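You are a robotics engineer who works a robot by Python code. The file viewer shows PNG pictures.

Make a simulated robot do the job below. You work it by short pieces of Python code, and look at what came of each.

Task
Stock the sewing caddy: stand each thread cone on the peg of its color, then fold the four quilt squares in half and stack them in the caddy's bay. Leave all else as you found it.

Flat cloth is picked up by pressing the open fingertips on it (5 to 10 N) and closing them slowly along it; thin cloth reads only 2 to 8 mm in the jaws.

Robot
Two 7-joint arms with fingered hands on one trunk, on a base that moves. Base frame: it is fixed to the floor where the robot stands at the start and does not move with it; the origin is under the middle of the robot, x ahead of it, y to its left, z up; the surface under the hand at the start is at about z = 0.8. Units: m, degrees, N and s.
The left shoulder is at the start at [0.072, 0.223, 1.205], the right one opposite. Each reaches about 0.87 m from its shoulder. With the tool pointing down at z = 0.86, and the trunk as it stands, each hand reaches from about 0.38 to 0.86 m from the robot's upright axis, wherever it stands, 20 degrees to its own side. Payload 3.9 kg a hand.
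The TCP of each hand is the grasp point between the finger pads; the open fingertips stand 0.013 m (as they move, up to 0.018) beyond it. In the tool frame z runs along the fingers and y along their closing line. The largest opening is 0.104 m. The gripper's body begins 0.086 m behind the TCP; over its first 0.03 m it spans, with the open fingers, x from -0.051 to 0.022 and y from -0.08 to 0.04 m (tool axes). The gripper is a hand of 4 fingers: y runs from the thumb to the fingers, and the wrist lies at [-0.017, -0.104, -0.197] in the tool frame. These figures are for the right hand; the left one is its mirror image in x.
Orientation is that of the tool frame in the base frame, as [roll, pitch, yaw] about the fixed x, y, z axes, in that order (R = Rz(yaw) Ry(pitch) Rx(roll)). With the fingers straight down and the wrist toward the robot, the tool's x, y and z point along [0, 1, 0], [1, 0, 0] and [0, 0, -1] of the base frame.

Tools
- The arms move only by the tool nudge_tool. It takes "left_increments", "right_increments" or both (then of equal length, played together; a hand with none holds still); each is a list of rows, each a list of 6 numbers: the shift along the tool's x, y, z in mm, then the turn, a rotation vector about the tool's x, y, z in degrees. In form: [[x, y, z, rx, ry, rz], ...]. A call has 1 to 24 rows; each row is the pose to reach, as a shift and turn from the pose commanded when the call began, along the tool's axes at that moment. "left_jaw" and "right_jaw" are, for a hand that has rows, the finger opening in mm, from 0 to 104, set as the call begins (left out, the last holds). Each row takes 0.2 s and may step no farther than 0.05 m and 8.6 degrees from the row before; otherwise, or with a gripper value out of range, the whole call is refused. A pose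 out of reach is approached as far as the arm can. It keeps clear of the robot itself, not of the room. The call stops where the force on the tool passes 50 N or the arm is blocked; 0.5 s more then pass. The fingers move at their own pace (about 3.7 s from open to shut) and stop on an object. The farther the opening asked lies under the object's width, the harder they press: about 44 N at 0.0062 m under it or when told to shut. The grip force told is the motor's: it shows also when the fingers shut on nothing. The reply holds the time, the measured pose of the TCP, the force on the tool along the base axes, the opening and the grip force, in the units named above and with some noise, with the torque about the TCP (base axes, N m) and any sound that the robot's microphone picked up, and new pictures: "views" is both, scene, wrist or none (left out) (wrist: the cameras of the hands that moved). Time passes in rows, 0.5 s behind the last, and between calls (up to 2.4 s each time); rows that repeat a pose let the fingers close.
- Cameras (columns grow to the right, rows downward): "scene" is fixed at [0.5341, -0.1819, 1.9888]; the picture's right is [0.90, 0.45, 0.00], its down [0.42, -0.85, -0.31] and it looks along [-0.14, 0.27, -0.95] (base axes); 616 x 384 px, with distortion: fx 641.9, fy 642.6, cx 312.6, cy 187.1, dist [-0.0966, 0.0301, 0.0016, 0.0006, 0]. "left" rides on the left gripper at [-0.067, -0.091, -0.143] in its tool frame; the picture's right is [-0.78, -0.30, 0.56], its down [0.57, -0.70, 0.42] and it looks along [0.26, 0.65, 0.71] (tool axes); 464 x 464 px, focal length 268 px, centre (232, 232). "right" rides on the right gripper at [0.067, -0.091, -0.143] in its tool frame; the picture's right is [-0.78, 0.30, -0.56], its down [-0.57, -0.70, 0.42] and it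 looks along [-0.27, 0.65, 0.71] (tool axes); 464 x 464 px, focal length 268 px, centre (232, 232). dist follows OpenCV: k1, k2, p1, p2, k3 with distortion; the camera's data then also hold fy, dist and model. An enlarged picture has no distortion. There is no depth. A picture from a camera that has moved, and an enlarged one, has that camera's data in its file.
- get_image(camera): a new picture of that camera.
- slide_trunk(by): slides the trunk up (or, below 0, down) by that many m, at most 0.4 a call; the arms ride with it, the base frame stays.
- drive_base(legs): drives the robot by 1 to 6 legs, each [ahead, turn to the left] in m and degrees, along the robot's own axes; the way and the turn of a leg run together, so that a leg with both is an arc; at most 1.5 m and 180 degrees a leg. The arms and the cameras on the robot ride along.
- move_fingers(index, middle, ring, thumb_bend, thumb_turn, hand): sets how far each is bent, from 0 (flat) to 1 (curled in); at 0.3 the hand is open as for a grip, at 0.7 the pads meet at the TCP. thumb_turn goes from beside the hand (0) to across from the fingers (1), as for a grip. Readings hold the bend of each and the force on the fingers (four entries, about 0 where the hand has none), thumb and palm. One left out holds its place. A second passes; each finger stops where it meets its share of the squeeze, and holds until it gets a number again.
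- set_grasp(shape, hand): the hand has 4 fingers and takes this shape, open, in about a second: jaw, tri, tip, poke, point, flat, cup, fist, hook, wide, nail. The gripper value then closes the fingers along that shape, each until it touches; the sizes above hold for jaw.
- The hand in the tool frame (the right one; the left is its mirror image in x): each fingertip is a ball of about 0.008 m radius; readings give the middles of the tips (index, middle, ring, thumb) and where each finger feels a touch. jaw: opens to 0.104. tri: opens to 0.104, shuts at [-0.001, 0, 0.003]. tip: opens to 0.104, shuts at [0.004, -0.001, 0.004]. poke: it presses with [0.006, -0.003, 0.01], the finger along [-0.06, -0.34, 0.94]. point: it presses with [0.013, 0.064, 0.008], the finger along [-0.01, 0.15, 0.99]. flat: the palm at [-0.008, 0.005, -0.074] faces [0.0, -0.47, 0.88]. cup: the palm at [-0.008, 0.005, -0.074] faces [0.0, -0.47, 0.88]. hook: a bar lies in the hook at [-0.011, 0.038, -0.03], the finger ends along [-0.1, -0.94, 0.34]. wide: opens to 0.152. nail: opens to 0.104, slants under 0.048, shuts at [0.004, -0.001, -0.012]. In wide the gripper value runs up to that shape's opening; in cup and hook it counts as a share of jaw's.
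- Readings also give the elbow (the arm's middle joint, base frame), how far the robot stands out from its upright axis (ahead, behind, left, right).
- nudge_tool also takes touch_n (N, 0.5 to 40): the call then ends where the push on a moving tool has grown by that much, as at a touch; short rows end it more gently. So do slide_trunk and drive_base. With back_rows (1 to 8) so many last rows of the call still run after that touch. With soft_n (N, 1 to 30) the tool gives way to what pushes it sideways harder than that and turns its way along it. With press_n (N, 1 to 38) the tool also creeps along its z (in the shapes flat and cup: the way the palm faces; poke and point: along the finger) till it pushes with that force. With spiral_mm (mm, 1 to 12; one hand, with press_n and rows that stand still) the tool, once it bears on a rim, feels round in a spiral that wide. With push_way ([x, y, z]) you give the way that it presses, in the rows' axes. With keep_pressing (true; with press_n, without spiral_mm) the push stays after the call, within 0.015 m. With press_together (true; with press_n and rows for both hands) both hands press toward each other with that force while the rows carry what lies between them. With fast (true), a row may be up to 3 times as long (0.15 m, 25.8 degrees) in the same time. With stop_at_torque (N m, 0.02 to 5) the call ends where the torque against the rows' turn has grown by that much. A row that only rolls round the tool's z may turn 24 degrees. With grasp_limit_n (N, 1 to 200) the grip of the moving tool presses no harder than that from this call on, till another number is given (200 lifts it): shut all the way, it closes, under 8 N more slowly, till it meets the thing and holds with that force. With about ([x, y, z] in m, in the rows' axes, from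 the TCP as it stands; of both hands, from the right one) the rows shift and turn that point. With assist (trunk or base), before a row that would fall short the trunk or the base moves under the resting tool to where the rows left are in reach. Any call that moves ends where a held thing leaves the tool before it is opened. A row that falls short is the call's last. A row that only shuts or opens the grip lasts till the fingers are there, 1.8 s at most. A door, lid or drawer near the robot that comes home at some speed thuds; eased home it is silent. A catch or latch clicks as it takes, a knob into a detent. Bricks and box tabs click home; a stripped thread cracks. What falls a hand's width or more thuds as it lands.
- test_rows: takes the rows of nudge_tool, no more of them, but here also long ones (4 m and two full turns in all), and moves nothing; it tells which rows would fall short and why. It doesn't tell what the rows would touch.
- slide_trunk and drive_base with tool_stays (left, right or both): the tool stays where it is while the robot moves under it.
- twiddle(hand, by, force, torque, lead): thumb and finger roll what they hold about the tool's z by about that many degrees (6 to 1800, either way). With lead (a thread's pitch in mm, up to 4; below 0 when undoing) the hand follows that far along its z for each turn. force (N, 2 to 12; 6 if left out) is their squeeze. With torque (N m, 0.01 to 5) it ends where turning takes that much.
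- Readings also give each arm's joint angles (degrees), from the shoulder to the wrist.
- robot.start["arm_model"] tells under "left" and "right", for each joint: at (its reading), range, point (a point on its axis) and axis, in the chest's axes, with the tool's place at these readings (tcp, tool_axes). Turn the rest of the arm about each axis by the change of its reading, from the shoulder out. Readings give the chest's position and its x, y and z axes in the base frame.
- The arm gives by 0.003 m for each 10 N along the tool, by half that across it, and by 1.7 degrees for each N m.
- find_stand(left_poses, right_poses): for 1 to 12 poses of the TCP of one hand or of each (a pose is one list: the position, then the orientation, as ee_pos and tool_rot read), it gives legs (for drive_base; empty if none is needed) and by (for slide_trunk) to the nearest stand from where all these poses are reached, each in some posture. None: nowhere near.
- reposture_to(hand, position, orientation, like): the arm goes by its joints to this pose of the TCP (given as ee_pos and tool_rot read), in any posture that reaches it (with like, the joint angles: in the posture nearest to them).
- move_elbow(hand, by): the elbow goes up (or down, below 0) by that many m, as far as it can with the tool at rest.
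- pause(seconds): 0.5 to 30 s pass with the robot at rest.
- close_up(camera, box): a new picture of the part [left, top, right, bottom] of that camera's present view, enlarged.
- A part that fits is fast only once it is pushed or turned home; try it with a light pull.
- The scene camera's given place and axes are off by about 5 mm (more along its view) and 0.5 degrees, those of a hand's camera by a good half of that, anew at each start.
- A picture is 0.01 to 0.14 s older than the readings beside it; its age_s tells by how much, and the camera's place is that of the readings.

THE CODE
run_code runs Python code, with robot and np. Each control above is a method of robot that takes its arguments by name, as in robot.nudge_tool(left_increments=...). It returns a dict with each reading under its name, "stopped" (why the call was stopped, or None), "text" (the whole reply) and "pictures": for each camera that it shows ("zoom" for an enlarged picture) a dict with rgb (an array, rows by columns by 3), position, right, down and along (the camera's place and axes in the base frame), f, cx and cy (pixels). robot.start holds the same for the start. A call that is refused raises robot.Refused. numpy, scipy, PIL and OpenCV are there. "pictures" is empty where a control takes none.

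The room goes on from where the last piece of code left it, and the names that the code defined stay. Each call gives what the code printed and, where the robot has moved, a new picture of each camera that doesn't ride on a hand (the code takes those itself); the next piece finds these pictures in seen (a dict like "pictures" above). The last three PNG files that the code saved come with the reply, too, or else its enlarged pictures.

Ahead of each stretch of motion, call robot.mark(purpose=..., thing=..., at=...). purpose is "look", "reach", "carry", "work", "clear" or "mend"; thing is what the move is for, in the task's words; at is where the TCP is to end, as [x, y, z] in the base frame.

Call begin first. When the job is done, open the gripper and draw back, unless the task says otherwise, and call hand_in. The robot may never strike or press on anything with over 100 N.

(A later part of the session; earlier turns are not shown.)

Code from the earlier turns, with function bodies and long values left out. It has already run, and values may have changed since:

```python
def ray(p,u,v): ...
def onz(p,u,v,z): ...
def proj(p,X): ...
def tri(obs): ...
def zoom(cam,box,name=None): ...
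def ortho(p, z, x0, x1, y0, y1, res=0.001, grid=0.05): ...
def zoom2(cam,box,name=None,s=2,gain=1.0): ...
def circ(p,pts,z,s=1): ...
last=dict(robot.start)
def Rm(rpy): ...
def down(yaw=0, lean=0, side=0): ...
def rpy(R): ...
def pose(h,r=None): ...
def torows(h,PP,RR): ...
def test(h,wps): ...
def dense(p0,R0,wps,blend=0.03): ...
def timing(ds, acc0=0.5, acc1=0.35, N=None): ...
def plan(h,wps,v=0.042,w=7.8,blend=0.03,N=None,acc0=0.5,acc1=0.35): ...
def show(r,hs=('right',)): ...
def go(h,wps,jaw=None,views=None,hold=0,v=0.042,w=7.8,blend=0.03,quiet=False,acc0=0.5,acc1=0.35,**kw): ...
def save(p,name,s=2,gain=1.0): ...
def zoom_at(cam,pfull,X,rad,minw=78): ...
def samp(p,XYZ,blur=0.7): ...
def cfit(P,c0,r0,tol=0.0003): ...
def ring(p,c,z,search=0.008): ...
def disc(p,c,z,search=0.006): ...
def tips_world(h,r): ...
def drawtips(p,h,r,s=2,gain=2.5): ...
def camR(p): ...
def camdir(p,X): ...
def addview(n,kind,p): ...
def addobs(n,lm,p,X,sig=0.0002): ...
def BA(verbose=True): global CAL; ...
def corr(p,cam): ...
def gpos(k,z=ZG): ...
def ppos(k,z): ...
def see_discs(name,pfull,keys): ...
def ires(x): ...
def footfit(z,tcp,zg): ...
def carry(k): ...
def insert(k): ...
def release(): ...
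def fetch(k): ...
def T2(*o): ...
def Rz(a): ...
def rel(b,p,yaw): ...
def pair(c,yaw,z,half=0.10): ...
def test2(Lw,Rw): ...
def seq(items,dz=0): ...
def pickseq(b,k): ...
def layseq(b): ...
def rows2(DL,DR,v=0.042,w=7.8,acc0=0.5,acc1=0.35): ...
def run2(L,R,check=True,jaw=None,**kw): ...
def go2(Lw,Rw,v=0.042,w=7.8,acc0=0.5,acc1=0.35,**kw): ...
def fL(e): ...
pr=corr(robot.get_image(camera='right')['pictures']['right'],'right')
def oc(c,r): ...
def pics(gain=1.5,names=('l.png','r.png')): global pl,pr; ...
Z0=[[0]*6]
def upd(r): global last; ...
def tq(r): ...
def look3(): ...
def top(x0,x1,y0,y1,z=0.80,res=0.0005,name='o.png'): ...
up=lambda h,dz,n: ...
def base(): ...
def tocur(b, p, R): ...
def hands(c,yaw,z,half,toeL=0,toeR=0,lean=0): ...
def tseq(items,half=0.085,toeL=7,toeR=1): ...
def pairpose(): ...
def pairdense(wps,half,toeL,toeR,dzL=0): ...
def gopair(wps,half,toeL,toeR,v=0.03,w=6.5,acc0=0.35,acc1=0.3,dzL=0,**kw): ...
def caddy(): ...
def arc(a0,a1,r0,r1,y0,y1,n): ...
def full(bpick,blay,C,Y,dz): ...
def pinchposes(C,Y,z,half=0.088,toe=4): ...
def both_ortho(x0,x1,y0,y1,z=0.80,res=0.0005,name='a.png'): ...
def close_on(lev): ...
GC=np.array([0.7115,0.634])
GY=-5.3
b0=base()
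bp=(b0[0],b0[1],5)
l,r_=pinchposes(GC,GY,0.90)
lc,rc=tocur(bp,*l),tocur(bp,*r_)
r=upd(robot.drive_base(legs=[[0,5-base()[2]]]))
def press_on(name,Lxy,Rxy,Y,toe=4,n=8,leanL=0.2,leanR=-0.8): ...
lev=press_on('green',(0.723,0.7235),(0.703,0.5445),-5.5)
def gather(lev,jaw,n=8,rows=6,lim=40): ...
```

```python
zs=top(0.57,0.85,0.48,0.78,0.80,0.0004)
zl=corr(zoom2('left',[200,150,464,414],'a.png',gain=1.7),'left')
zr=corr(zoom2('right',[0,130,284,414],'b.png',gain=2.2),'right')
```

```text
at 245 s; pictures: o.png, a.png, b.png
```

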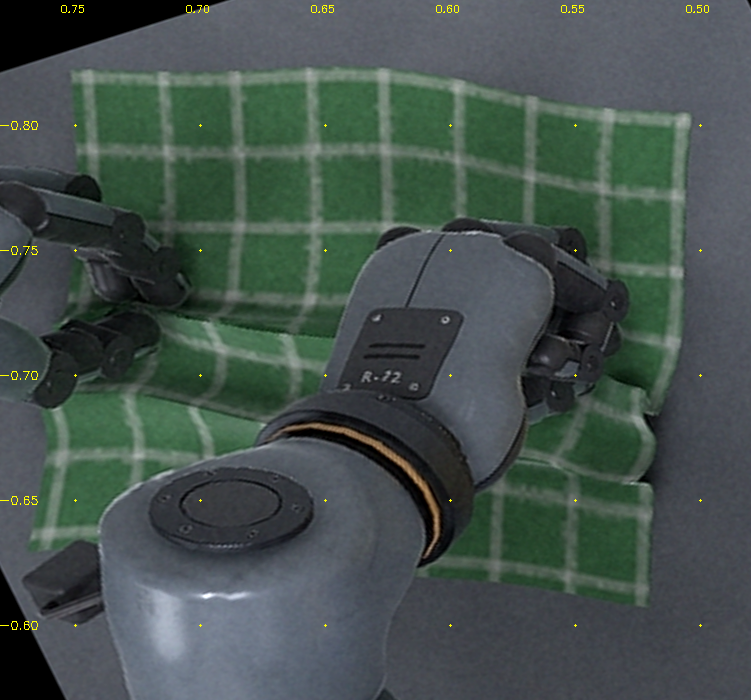

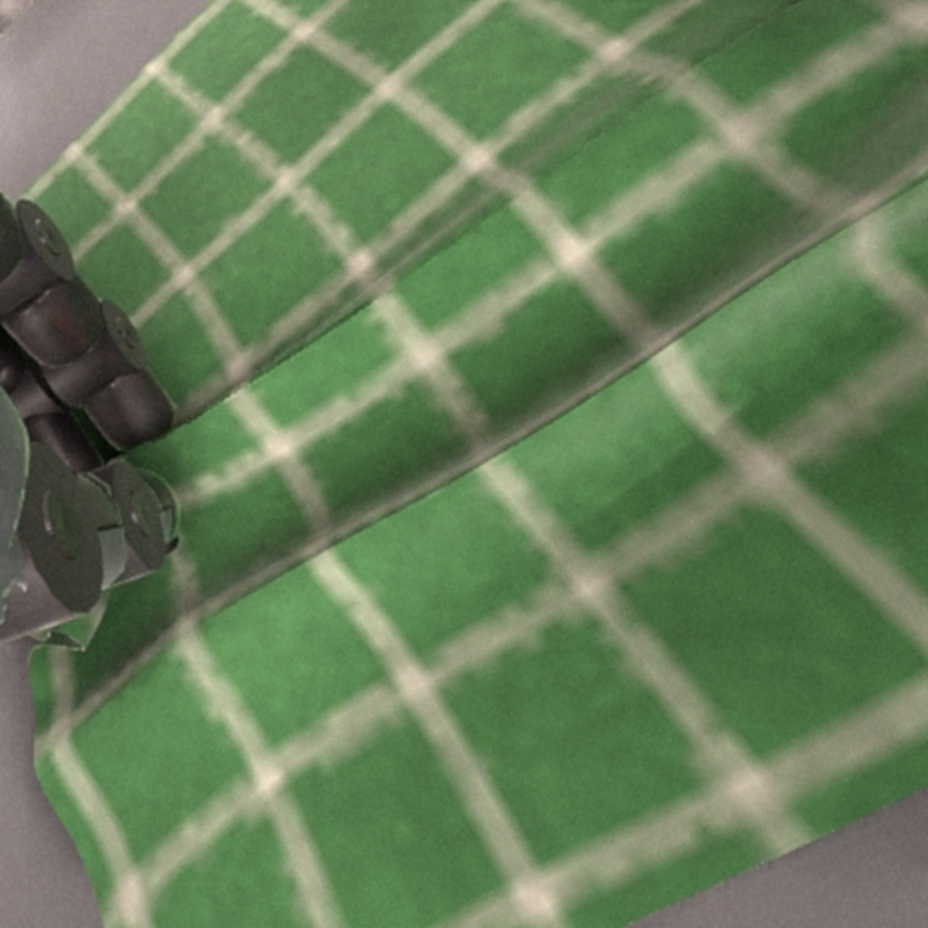

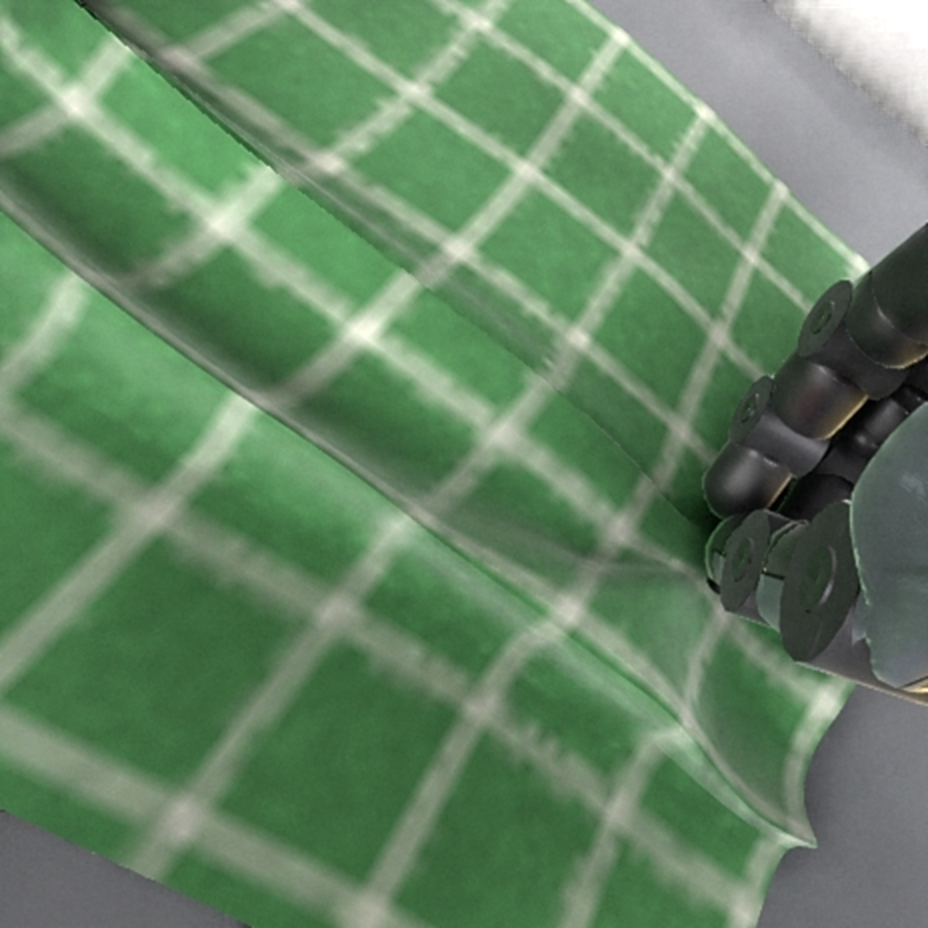

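```python
print(last['text'])
pics()
top(0.2,0.9,0.0,0.85,0.80,0.001)
```

```text
time: 244.9
left_ee_pos: [0.7242, 0.7221, 0.8113]
left_tool_rot: [179.4, 0.0, 80.5]
left_contact_force: [2.4, -1.2, 8.7]
left_mean force: [-0.08, -1.05, 6.87]
left_wrist_torque: [0.06, -0.09, 0.1]
left_finger_gap: 0.0081
left_finger_force: 3.8
left_shape: tri
left_bend: [0.69, 0.7, 1.0, 0.73, 1.0]
left_finger forces: [0.1, 0.0, 0.0, 0.1, 0.1, 0.1]
left_fingertips: [[-0.008, 0.0114, 0.0032], [0.011, 0.0077, 0.0017], [0.0298, -0.0055, -0.0639], [-0.0011, -0.0039, -0.0001]]
left_joint angles: [28.1, 27.7, -32.1, 68.5, 30.4, -44.6, 13.3]
left_elbow: [0.281, 0.789, 1.0708]
right_ee_pos: [0.7033, 0.5461, 0.8093]
right_tool_rot: [-180.0, -0.4, 88.5]
right_contact_force: [2.1, 1.1, 8.3]
right_mean force: [0.98, 1.23, 6.64]
right_wrist_torque: [0.15, -0.1, 0.05]
right_finger_gap: 0.0063
right_finger_force: 3.2
right_shape: tri
right_bend: [0.7, 0.7, 1.0, 0.68, 1.0]
right_finger forces: [0.1, 0.0, 0.1, 0.1, 0.0, 0.0]
right_fingertips: [[0.0084, 0.009, 0.0037], [-0.0107, 0.008, 0.0013], [-0.0299, -0.006, -0.0639], [0.0005, -0.0039, 0.0005]]
right_joint angles: [43.1, 1.3, -59.1, 51.2, 2.3, -58.8, 74.5]
right_elbow: [0.364, 0.287, 1.0839]
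left joints allow a turn about the tool's z of: [50.0, -20.0]
right joints allow a turn about the tool's z of: [20.0, -70.0]
trunk travel left (down, up): [-0.741, 0.199]
robot x, y, heading: [0.0725, 0.4435, 4.8]
stands out: [0.73, 0.24, 0.41, 0.29]
chest position: [0.0689, 0.4421, 1.2889]
chest axes: [[0.9969, 0.0791, 0.0016], [-0.0791, 0.9969, 0.0001], [-0.0016, -0.0003, 1.0]]
at 245 s; pictures: lr.png, o.png
```

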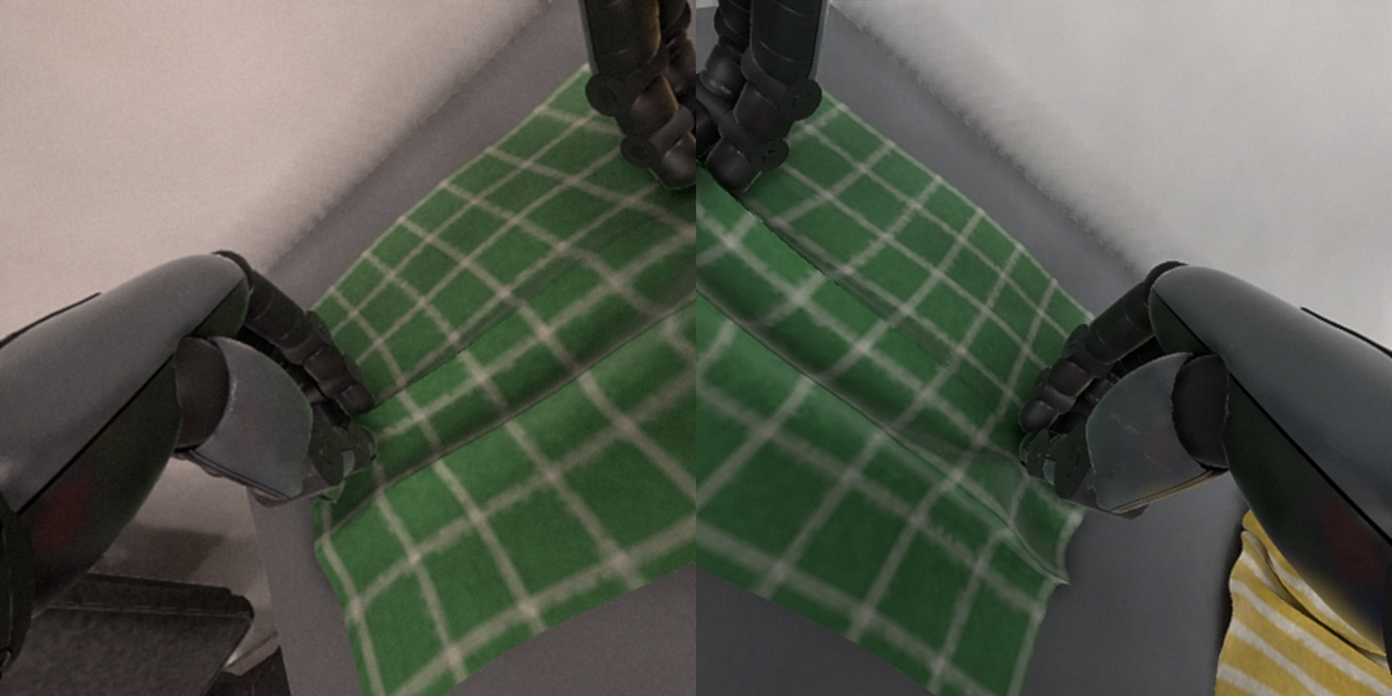

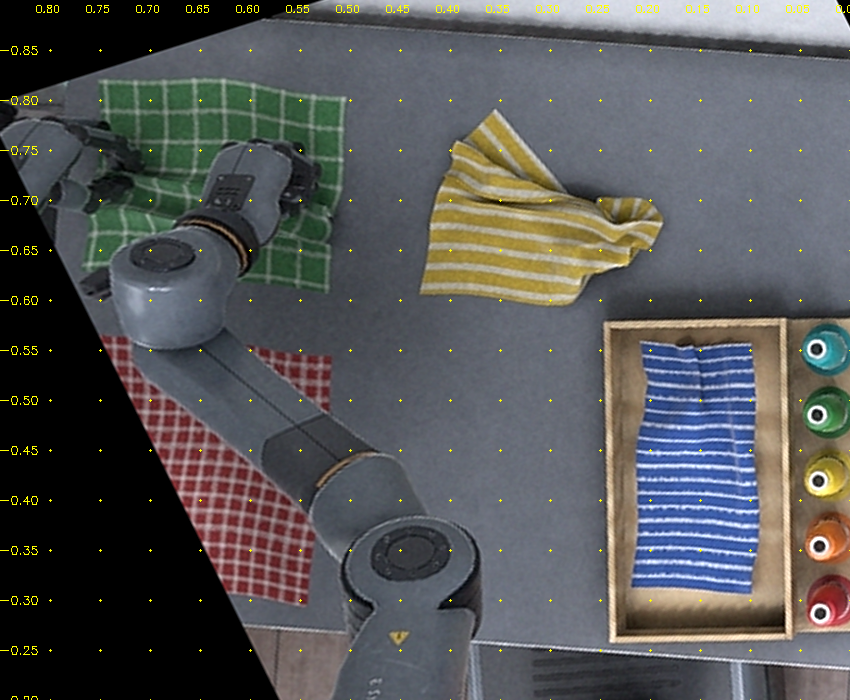

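```python
look3()
```

```text
at 245 s; pictures: a.png
```

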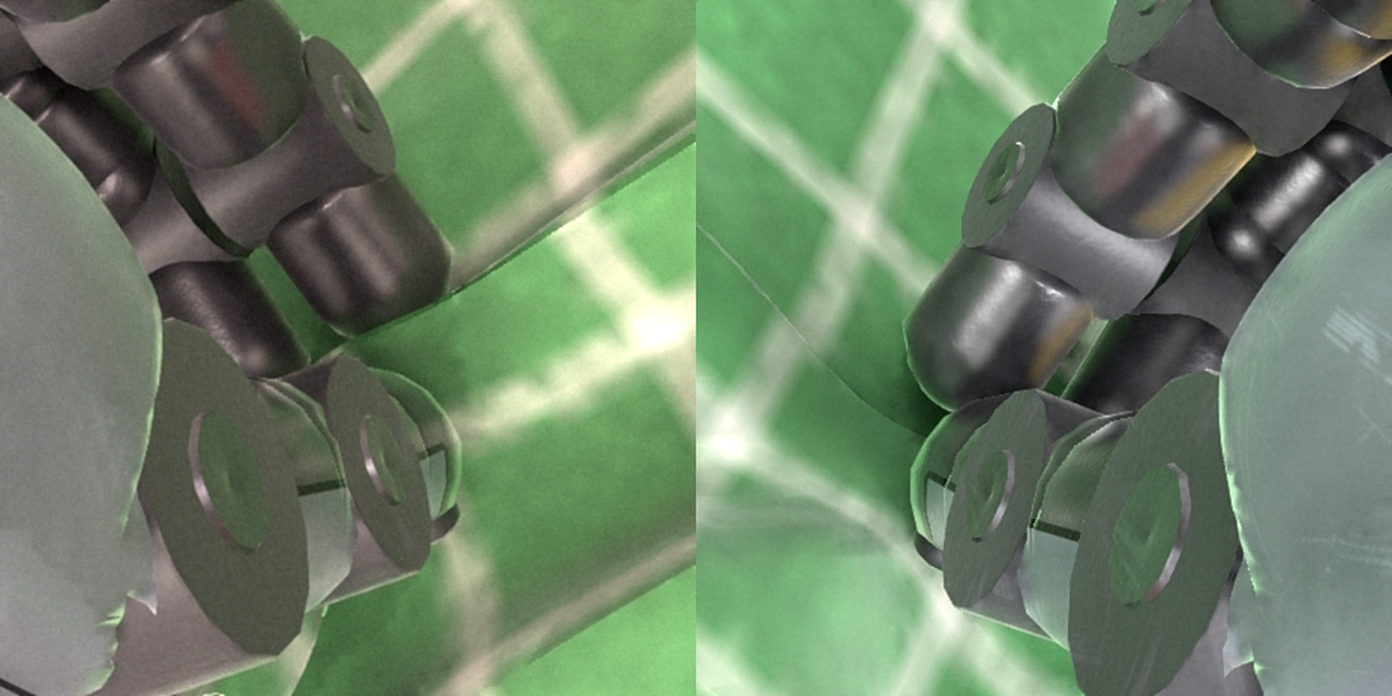

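```python
both_ortho(0.56,0.86,0.47,0.80,0.802,0.0005)
```

```text
at 245 s; pictures: a.png
```

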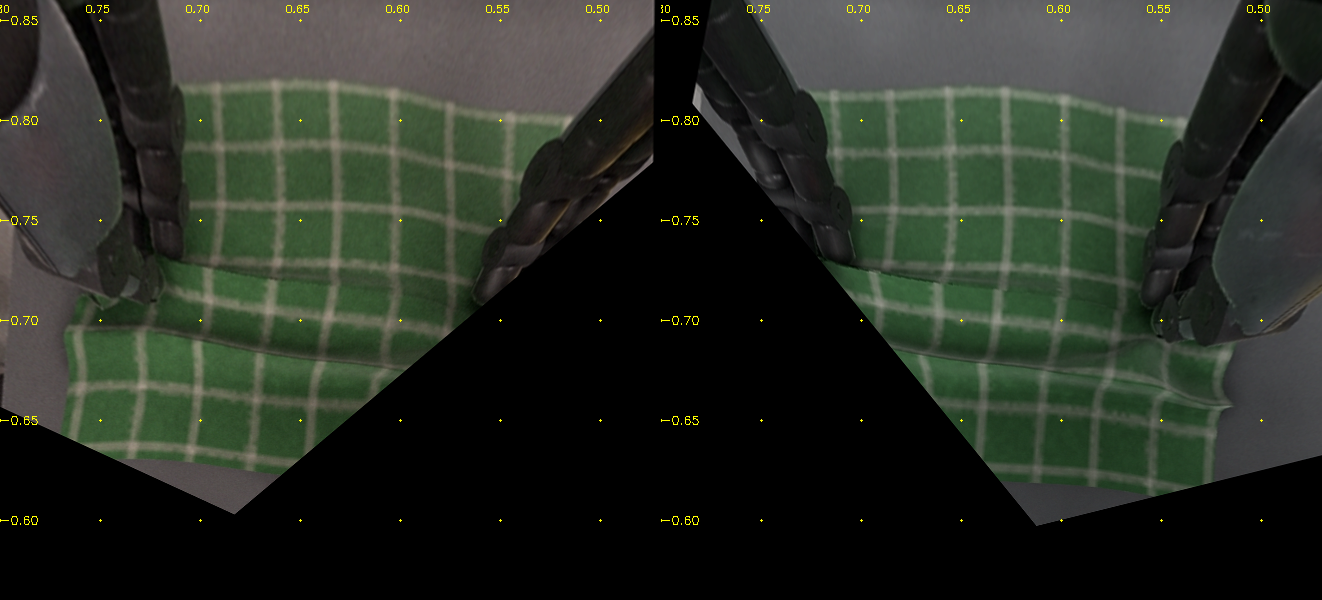

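```python
(l0,Rl0),(r0,Rr0)=pose('left'),pose('right')
for yl,yr,lr_ in [(-45,30,15),(-55,35,15),(-35,25,20),(-60,45,10)]:
    Lw=[(l0+[0,0,0.02],Rl0),([0.79,0.66,0.835],down(yl)),([0.79,0.66,0.814],down(yl)),([0.79,0.66,0.814],down(yl))]
    Rw=[(r0+[0,0,0.02],Rr0),([0.636,0.63,0.835],down(yr,lr_)),([0.636,0.63,0.814],down(yr,lr_)),([0.585,0.63,0.814],down(yr,lr_))]
    L,R=rows2(dense(l0,Rl0,Lw),dense(r0,Rr0,Rw))
    print(yl,yr,lr_,len(L),robot.test_rows(left_increments=L,right_increments=R)['text'][:400])
```

```text
-45 30 15 9 left hand would fall short: row 7, 8, 9 (row 7: the arm is stretched; short by 0.021 m and 3.0 degrees; the last pose is in reach with the trunk moved by -0.05 m; with assist the robot looks for a place from which the rows are in reach)
left fingertips at the last pose, as now bent (base frame): [[0.791, 0.647, 0.803], [0.804, 0.661, 0.803], [0.807, 0.686, 0.867], [0.783, 0.666, 0.805]]
right fing
-55 35 15 10 left hand would fall short: row 7, 8, 9, 10 (row 7: the arm is stretched; short by 0.01 m and 7.0 degrees; the last pose is in reach with the trunk moved by -0.1 m; with assist the robot looks for a place from which the rows are in reach)
left fingertips at the last pose, as now bent (base frame): [[0.789, 0.647, 0.803], [0.804, 0.659, 0.803], [0.811, 0.683, 0.867], [0.784, 0.667, 0.805]]
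right fi
-35 25 20 8 left hand would fall short: row 6, 7, 8 (row 6: the arm is stretched; short by 0.006 m and 1.0 degrees; the last pose is in reach with the trunk moved by -0.15 m; with assist the robot looks for a place from which the rows are in reach)
left fingertips at the last pose, as now bent (base frame): [[0.793, 0.648, 0.802], [0.803, 0.664, 0.803], [0.802, 0.689, 0.867], [0.782, 0.665, 0.805]]
right fing
-60 45 10 11 left hand would fall short: row 7, 8, 9, 10, 11 (row 7: the arm is stretched; short by 0.006 m and 3.0 degrees; the last pose is in reach with the trunk moved by -0.15 m; with assist the robot looks for a place from which the rows are in reach)
left fingertips at the last pose, as now bent (base frame): [[0.787, 0.647, 0.803], [0.803, 0.657, 0.803], [0.813, 0.681, 0.867], [0.785, 0.668, 0.805]]
ri
at 245 s; pictures: scene
```

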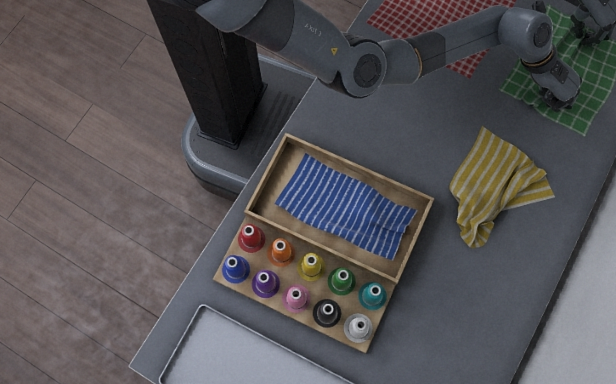

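```python
def tt(L,R):
    t=robot.test_rows(left_increments=L,right_increments=R)['text']
    return ' | '.join(l[:230] for l in t.split('\n') if 'fingertips' not in l)
for yl,ll,yr,lr_,xp in [(-45,10,30,15,0.785),(-55,10,35,15,0.785),(-35,10,25,20,0.785),(-60,8,45,10,0.78),(-45,0,30,15,0.765)]:
    Lw=[(l0+[0,0,0.02],Rl0),([xp,0.66,0.835],down(yl,ll)),([xp,0.66,0.814],down(yl,ll)),([xp,0.66,0.814],down(yl,ll))]
    Rw=[(r0+[0,0,0.02],Rr0),([0.636,0.63,0.835],down(yr,lr_)),([0.636,0.63,0.814],down(yr,lr_)),([0.585,0.63,0.814],down(yr,lr_))]
    L,R=rows2(dense(l0,Rl0,Lw),dense(r0,Rr0,Rw))
    print(yl,ll,yr,lr_,xp,len(L),tt(L,R))
```

```text
-45 10 30 15 0.785 9 left hand would fall short: row 7, 8, 9 (row 7: the arm is stretched; short by 0.008 m and 1.0 degrees; the last pose is in reach with the trunk moved by -0.15 m; with assist the robot looks for a place from which the rows are in 
-55 10 35 15 0.785 10 left hand would fall short: row 7, 8, 9, 10 (row 7: the arm is stretched; short by 0.005 m and 4.0 degrees; the last pose is in reach with the trunk moved by -0.1 m; with assist the robot looks for a place from which the rows are 
-35 10 25 20 0.785 8 every row is in reach
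-60 8 45 10 0.78 11 left hand would fall short: row 8, 9, 10, 11 (row 8: the arm is stretched; short by 0.008 m and 7.0 degrees; the last pose is in reach with the trunk moved by -0.1 m; with assist the robot looks for a place from which the rows are
-45 0 30 15 0.765 9 every row is in reach
at 245 s; pictures: scene
```

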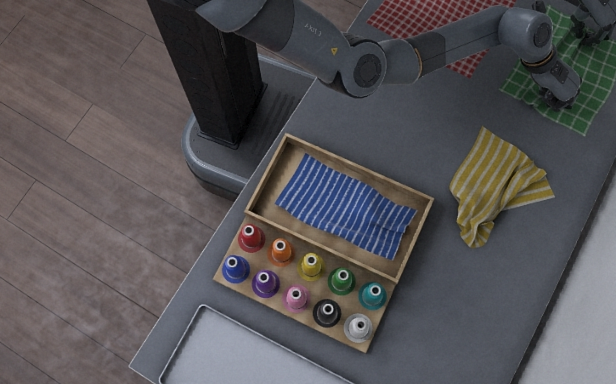

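```python
ok=None
for yl,ll,xp in [(-45,0,0.775),(-42,2,0.772),(-45,0,0.765)]:
    Lw=[(l0+[0.003,0,0.022],Rl0),([xp,0.668,0.836],down(yl,ll)),([xp,0.668,0.8135],down(yl,ll))]
    Rw=[(r0+[-0.01,0,0.024],Rr0),([0.634,0.622,0.836],down(25,22)),([0.634,0.622,0.814],down(25,22))]
    L,R=rows2(dense(l0,Rl0,Lw,0.015),dense(r0,Rr0,Rw,0.015),0.03,7.5,0.4,0.25)
    t=tt(L,R);print(yl,ll,xp,len(L),t)
    if 'every row' in t: ok=(L,R);break
robot.mark(purpose='mend',thing='green quilt square',at=[0.634,0.622,0.812])
r=run2(*ok,check=False)
pics()
```

```text
-45 0 0.775 9 left hand would fall short: row 8, 9 (row 8: the arm is stretched; short by 0.006 m and 0.0 degrees; the last pose is in reach with the trunk moved by -0.15 m; with assist the robot looks for a place from which the rows are in rea
-42 2 0.772 9 every row is in reach
t 246.4 stopped stopped in row 3 (left hand): the held thing left the tool; the commanded pose is now the measured one
left [0.7308 0.7182 0.8248] [-179.8, 0.1, 78.2] F [-0.2, -0.6, 0.0] gap 0.0181 grip 0.0 ff [0.0, 0.1, 0.0, 0.0, 0.1, 0.0] q [29.8, 28.5, -32.3, 69.5, 33.5, -46.9, 10.6]
right [0.6889 0.5505 0.8265] [178.7, -0.4, 90.6] F [0.0, -0.3, -0.1] gap 0.0166 grip 0.0 ff [0.0, 0.0, 0.0, 0.0, 0.1, 0.0] q [40.0, 4.4, -59.0, 61.1, -0.1, -62.8, 73.3]
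at 246 s; pictures: scene, lr.png
```

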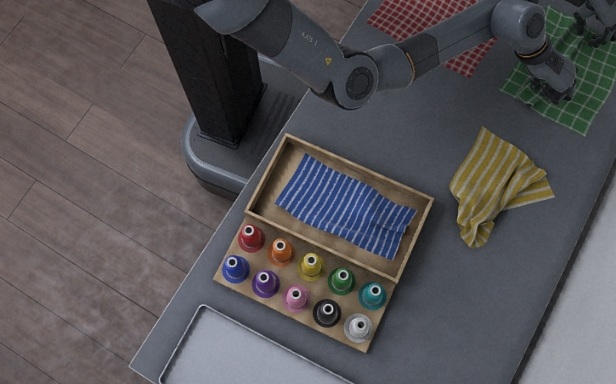

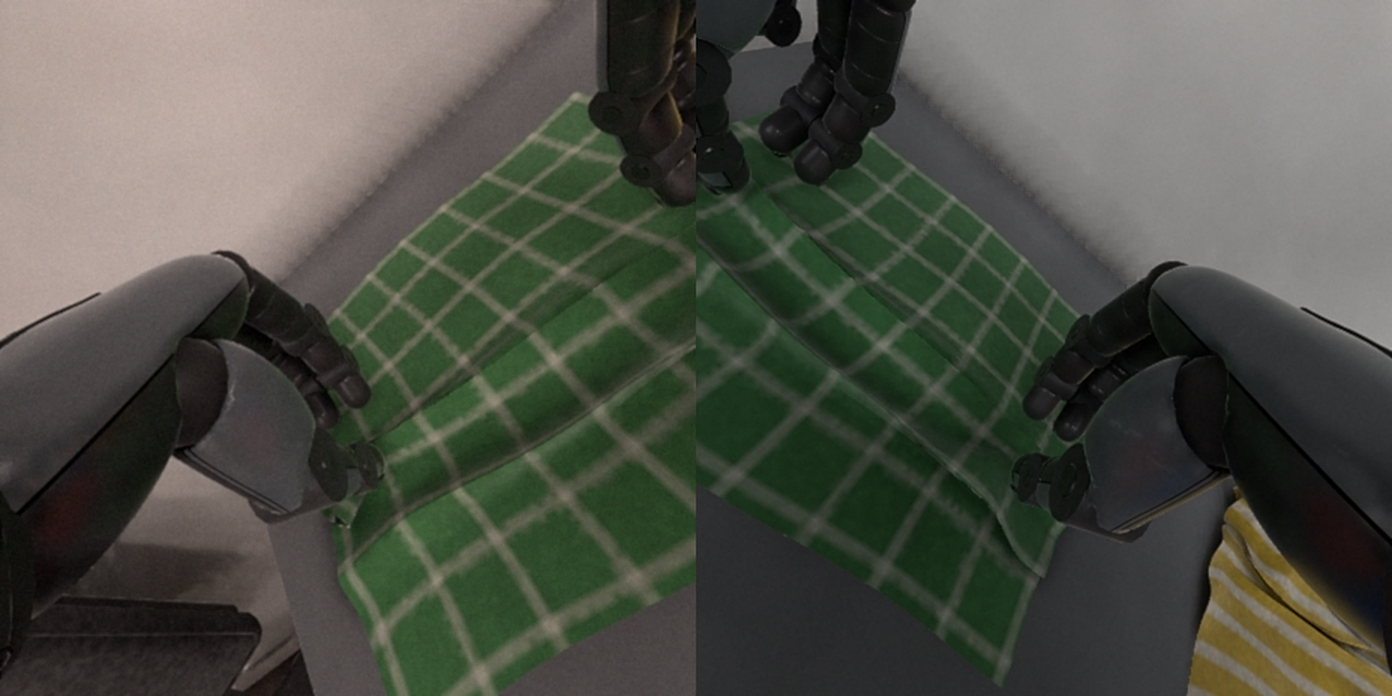

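```python
(l0,Rl0),(r0,Rr0)=pose('left'),pose('right')
yl,ll,xp=-42,2,0.772
Lw=[([xp-0.004,0.674,0.838],down(yl,ll)),([xp,0.668,0.8135],down(yl,ll))]
Rw=[([0.638,0.616,0.842],down(25,22)),([0.634,0.622,0.8165],down(25,22))]
L,R=rows2(dense(l0,Rl0,Lw,0.015),dense(r0,Rr0,Rw,0.015),0.03,7.5,0.4,0.25)
t=tt(L,R);print(len(L),t)
assert 'every row' in t
robot.mark(purpose='mend',thing='green quilt square',at=[0.634,0.622,0.812])
r=run2(L,R,check=False)
pics()
```

```text
8 every row is in reach
t 248.5 stopped None
left [0.771  0.6674 0.8143] [178.1, 0.1, 48.2] F [-0.1, -0.5, 0.3] gap 0.0181 grip 0.0 ff [0.0, 0.0, 0.0, 0.0, 0.0, 0.0] q [49.9, 20.1, -34.9, 36.9, 72.5, -45.6, -45.8]
right [0.6333 0.6215 0.8177] [158.2, -0.1, 115.0] F [-0.1, -0.8, 2.5] gap 0.0144 grip 0.0 ff [0.1, 0.0, 0.0, 0.1, 1.7, 0.0] q [32.6, 8.4, -70.9, 65.3, -29.9, -40.9, 85.2]
at 248 s; pictures: scene, lr.png
```

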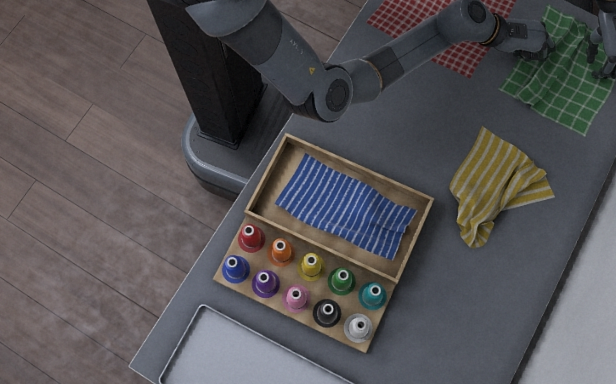

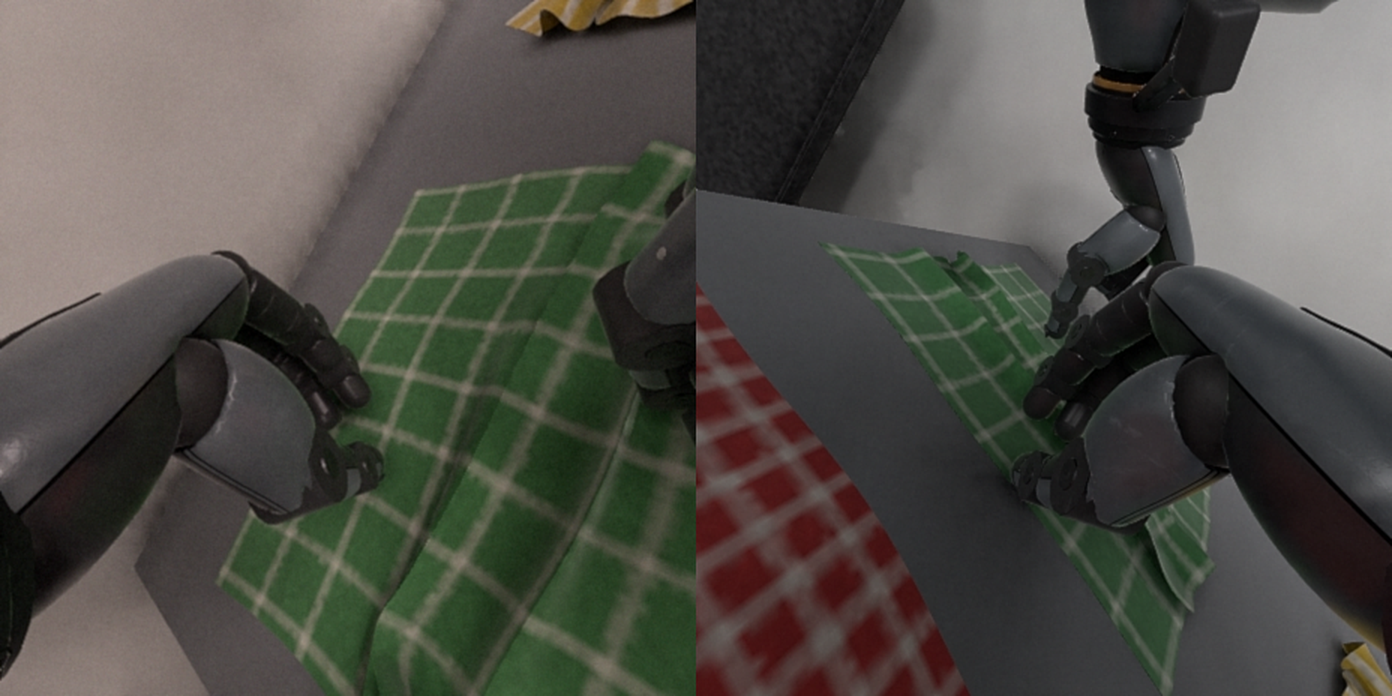

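```python
zoom2('right',[170,260,290,380],'a.png',s=1,gain=2.5)
p,R=pose('right');print(p+R.apply(last['right_fingertips']))
p,R=pose('left');print(p+R.apply(last['left_fingertips']))
for u,v in [(1000-696,465),(1040-696,515),(822-696,243),(1165-696,690)]:
    print(onz(pr,u/1.5,v/1.5,0.801))
```

```text
[[0.6451 0.6358 0.82  ]
 [0.6532 0.6176 0.82  ]
 [0.6215 0.5829 0.8651]
 [0.62   0.6155 0.8087]]
[[0.7774 0.6507 0.8109]
 [0.7904 0.6656 0.8111]
 [0.7857 0.6951 0.8679]
 [0.7586 0.6783 0.8113]]
[0.6188 0.6281 0.801 ]
[0.6172 0.6018 0.801 ]
[0.6269 0.7666 0.801 ]
[0.6064 0.5273 0.801 ]
at 248 s; pictures: a.png
```

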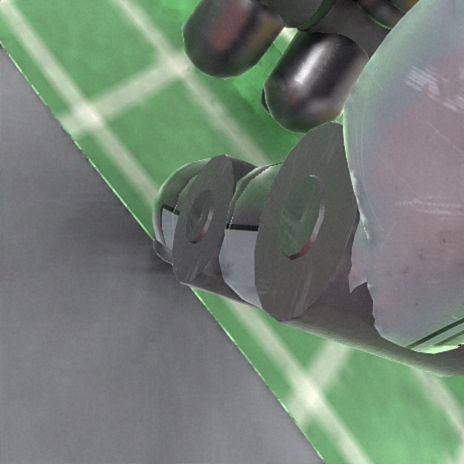

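```python
(l0,Rl0),(r0,Rr0)=pose('left'),pose('right')
robot.mark(purpose='mend',thing='green quilt square',at=[0.592,0.628,0.817])
Rp=[r0+[0.002,0,0.006],r0+[0.012,0.001,0.006],r0+[0.014,0.002,0.0]]
Lp=[l0+[0,0,-0.0005],l0+[0,0,-0.001],l0+[0,0,-0.002]]
r=run2(torows('left',Lp,[Rl0]*3),torows('right',Rp,[Rr0]*3),check=False)
(l0,Rl0),(r0,Rr0)=pose('left'),pose('right')
d=np.array([-0.996,0.087,0])
s=[0,0,0.004,0.011,0.019,0.027,0.035,0.043,0.05,0.055]
r=run2(Z0*len(s),torows('right',[r0+d*k for k in s],[Rr0]*len(s)),check=False,press_n=4)
pics();top(0.5,0.9,0.45,0.82,0.80,0.0005)
```

```text
t 250.2 stopped None
left [0.7715 0.6672 0.8137] [178.2, 0.0, 48.2] F [-0.8, 0.3, 2.8] gap 0.0178 grip 0.1 ff [0.0, 0.0, 0.0, 0.0, 2.4, 0.1] q [50.5, 19.6, -34.9, 35.5, 72.9, -45.5, -46.5]
right [0.6469 0.6236 0.8175] [158.2, -0.1, 115.0] F [-0.8, -0.6, 2.8] gap 0.0159 grip 0.1 ff [0.1, 0.0, 0.0, 0.0, 1.7, 0.1] q [34.1, 7.0, -70.0, 61.8, -29.3, -39.0, 85.2]
t 252.8 stopped None
left [0.7713 0.6671 0.8136] [178.2, 0.0, 48.2] F [0.2, -0.4, 2.2] gap 0.0178 grip 0.0 ff [0.0, 0.0, 0.0, 0.1, 1.9, 0.1] q [50.4, 19.7, -34.9, 35.7, 72.8, -45.5, -46.4]
right [0.5974 0.6302 0.8152] [157.7, -0.1, 115.0] F [5.1, -1.0, 12.3] gap 0.0159 grip 0.0 ff [0.1, 0.0, 0.0, 0.0, 8.4, 0.1] q [28.3, 7.7, -71.5, 68.9, -34.2, -44.3, 85.3]
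at 253 s; pictures: scene, lr.png, o.png
```

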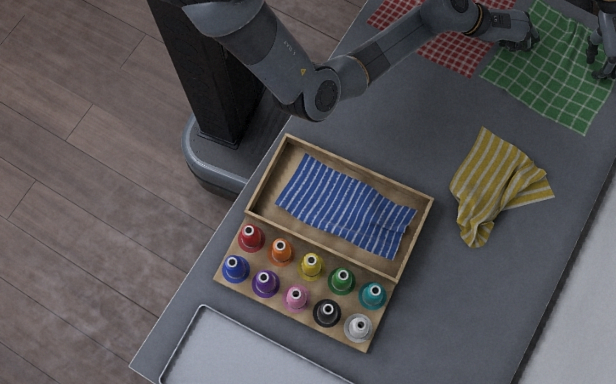

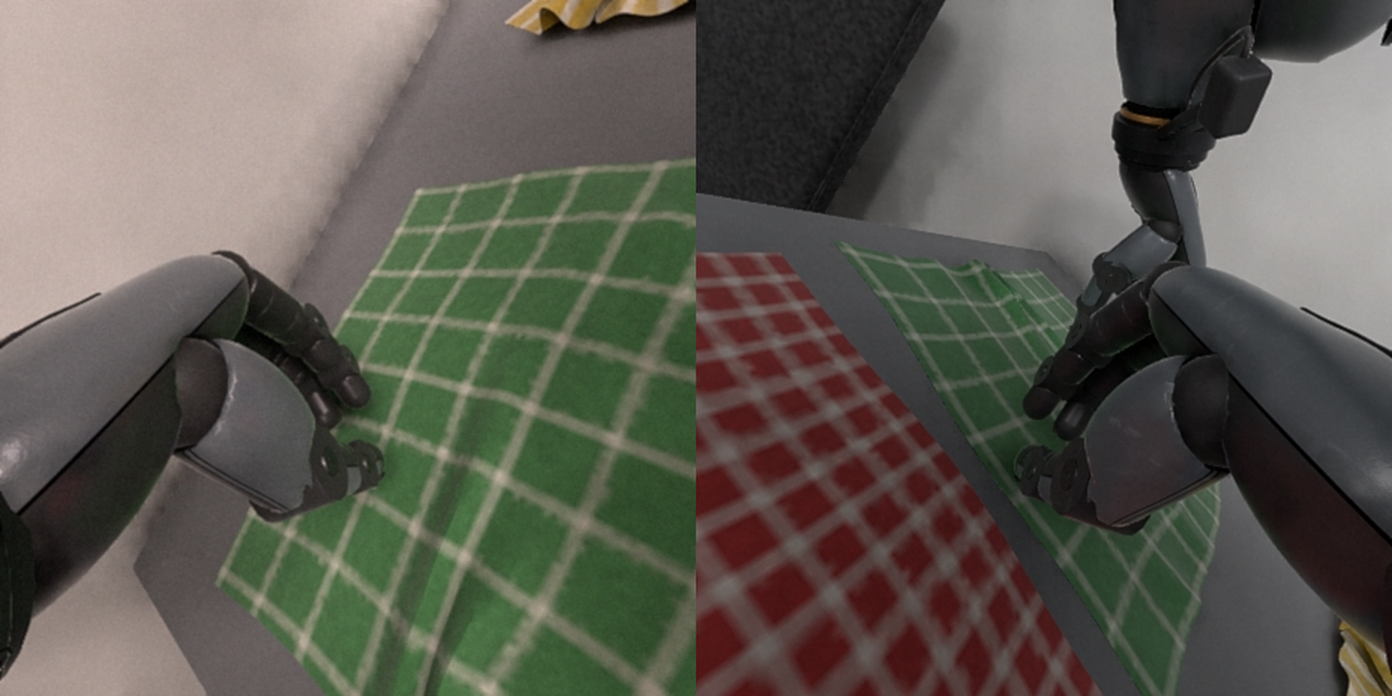

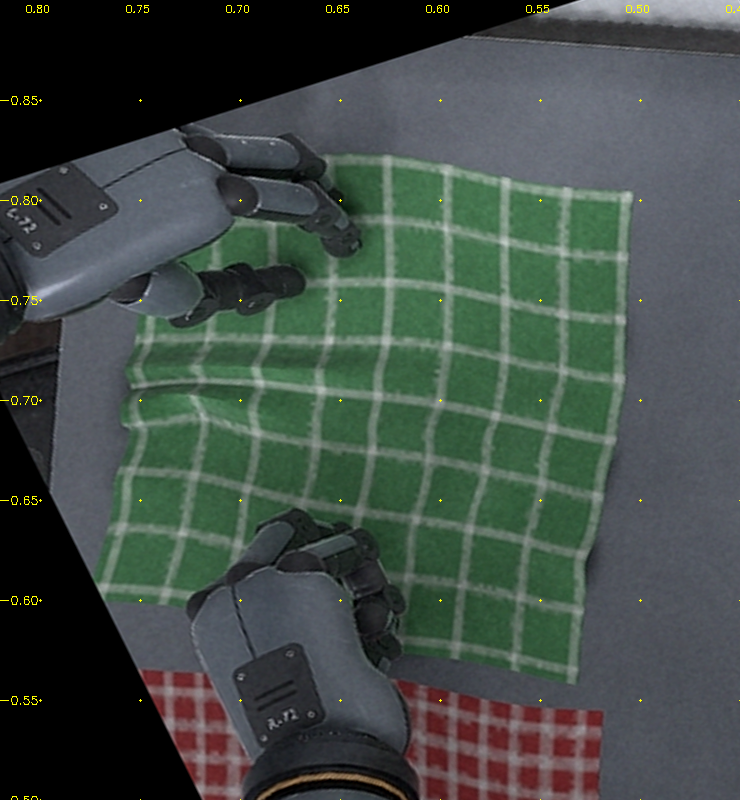

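```python
za=zoom2('right',[150,145,230,225],'a.png',s=2,gain=2.5)
zb=zoom2('left',[215,330,349,464],'b.png',s=2,gain=2.2)
zc=top(0.62,0.80,0.62,0.80,0.80,0.0002)
```

```text
at 253 s; pictures: a.png, b.png, o.png
```

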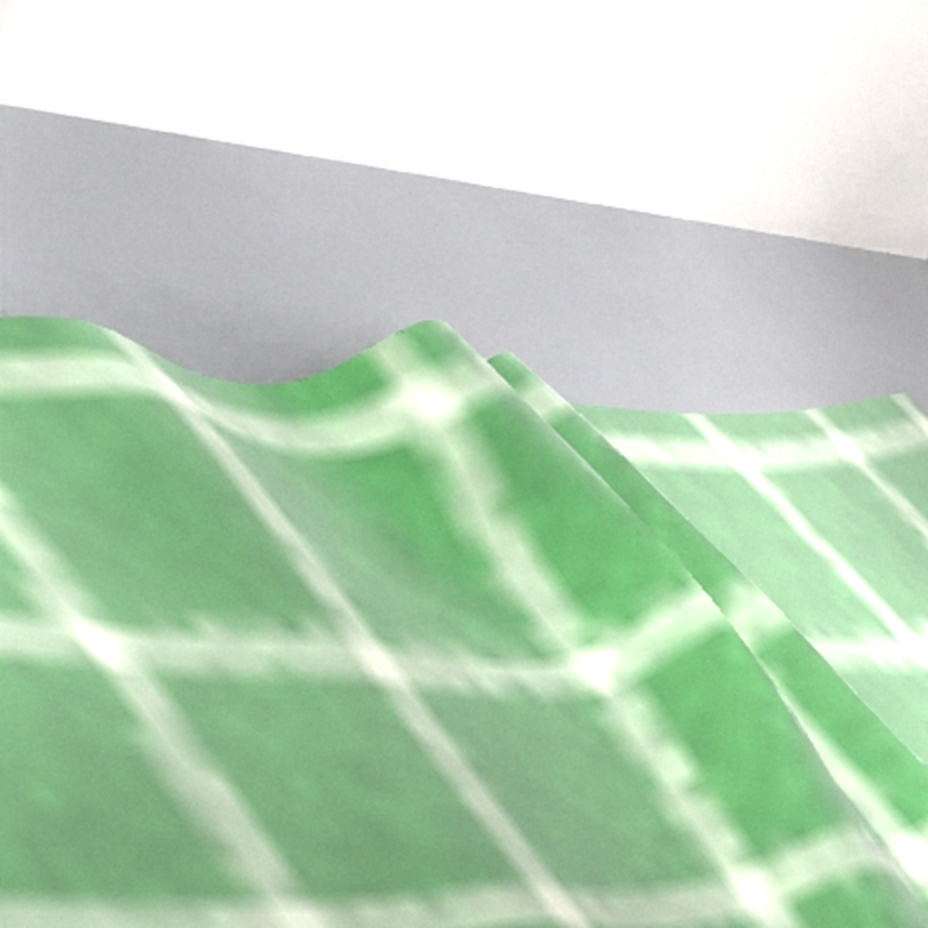

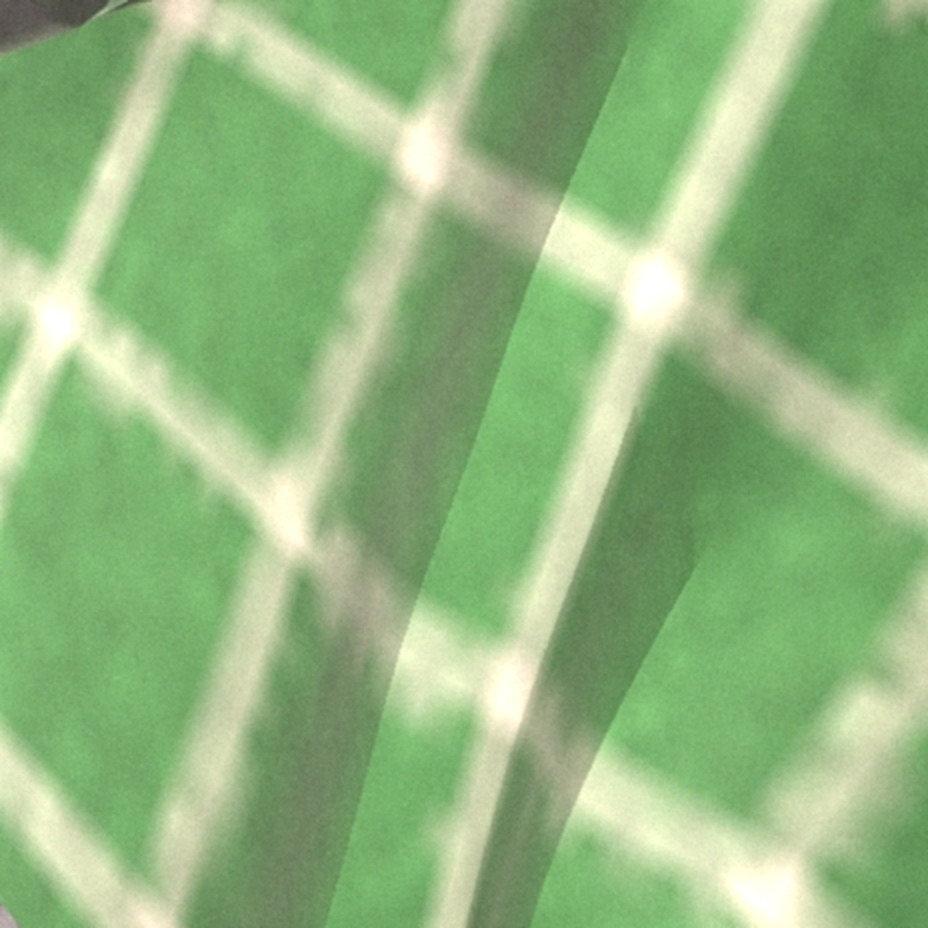

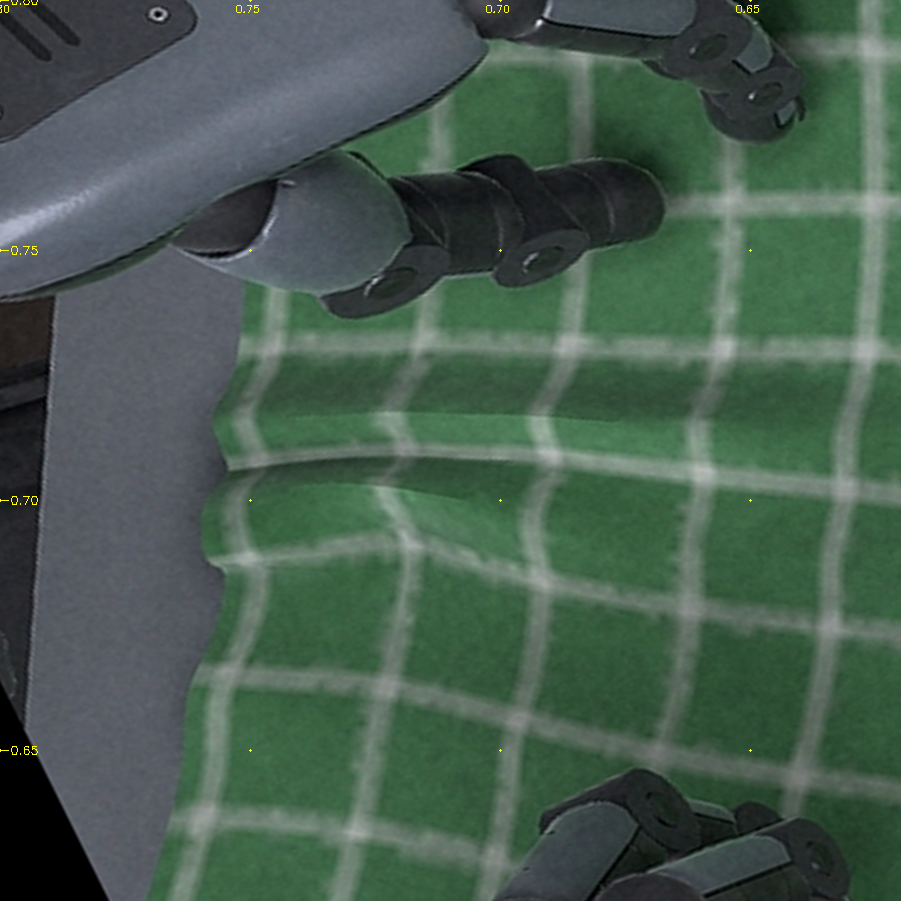

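```python
print(last['left_fingertips'],last['left_finger_gap'],last['right_fingertips'],last['right_finger_gap'])
(l0,Rl0),(r0,Rr0)=pose('left'),pose('right')
Ql,Qr=down(-10.5,0),down(-3.5,-0.5)
Lt,Rt=np.array([0.7075,0.722,0.829]),np.array([0.6845,0.547,0.826])
Lw=[(l0+[-0.002,0.002,0.024],Rl0),(Lt+[0.003,-0.003,0.012],Ql),(Lt,Ql)]
Rw=[(r0+[0.0,-0.002,0.024],Rr0),(Rt+[-0.004,0.003,0.014],Qr),(Rt,Qr)]
L,R=rows2(dense(l0,Rl0,Lw,0.015),dense(r0,Rr0,Rw,0.015),0.03,7.5,0.4,0.3)
t=tt(L,R);print(len(L),t)
assert 'every row' in t
robot.mark(purpose='reach',thing='green quilt square',at=[0.6845,0.547,0.813])
r=run2(L,R,check=False,jaw=24,grasp_limit_n=12)
tq(r)
pics();both_ortho(0.62,0.78,0.49,0.78,0.802,0.0004)
```

```text
[[-0.0082, 0.0158, 0.0039], [0.0116, 0.0156, 0.0037], [0.0304, -0.0057, -0.0539], [0.0, -0.0162, 0.0025]] 0.0178 [[0.008, 0.0164, 0.0041], [-0.0119, 0.0161, 0.0039], [-0.0299, -0.0074, -0.0541], [0.0001, -0.0129, 0.0025]] 0.0159
9 every row is in reach
t 255.8 stopped None
left [0.7076 0.7223 0.8278] [179.9, 0.2, 79.1] F [-0.1, -0.4, 0.4] gap 0.0263 grip 0.0 ff [0.1, 0.0, 0.1, 0.0, 0.0, 0.1] q [24.9, 31.2, -31.6, 76.9, 31.4, -48.3, 13.7]
right [0.6826 0.5469 0.8208] [-179.4, 0.1, 86.4] F [0.0, -0.5, -0.1] gap 0.0252 grip 0.1 ff [0.0, 0.0, 0.0, 0.1, 0.1, 0.0] q [38.2, 0.8, -54.6, 58.6, -3.2, -65.6, 73.1]
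{'left_wrist_torque': [0.07, 0.01, 0.03], 'left_fingertips': [[-0.0088, 0.0194, 0.0039], [0.0114, 0.02, 0.0043], [0.0304, -0.0057, -0.0539], [-0.0004, -0.0207, 0.0031]], 'right_wrist_torque': [0.06, -0.01, 0.03], 'right_fingertips': [[0.0083, 0.0199, 0.0042], [-0.011, 0.0197, 0.0033], [-0.0299, -0.0074, -0.0541], [-0.0001, -0.0208, 0.0037]]}
at 256 s; pictures: scene, lr.png, a.png
```

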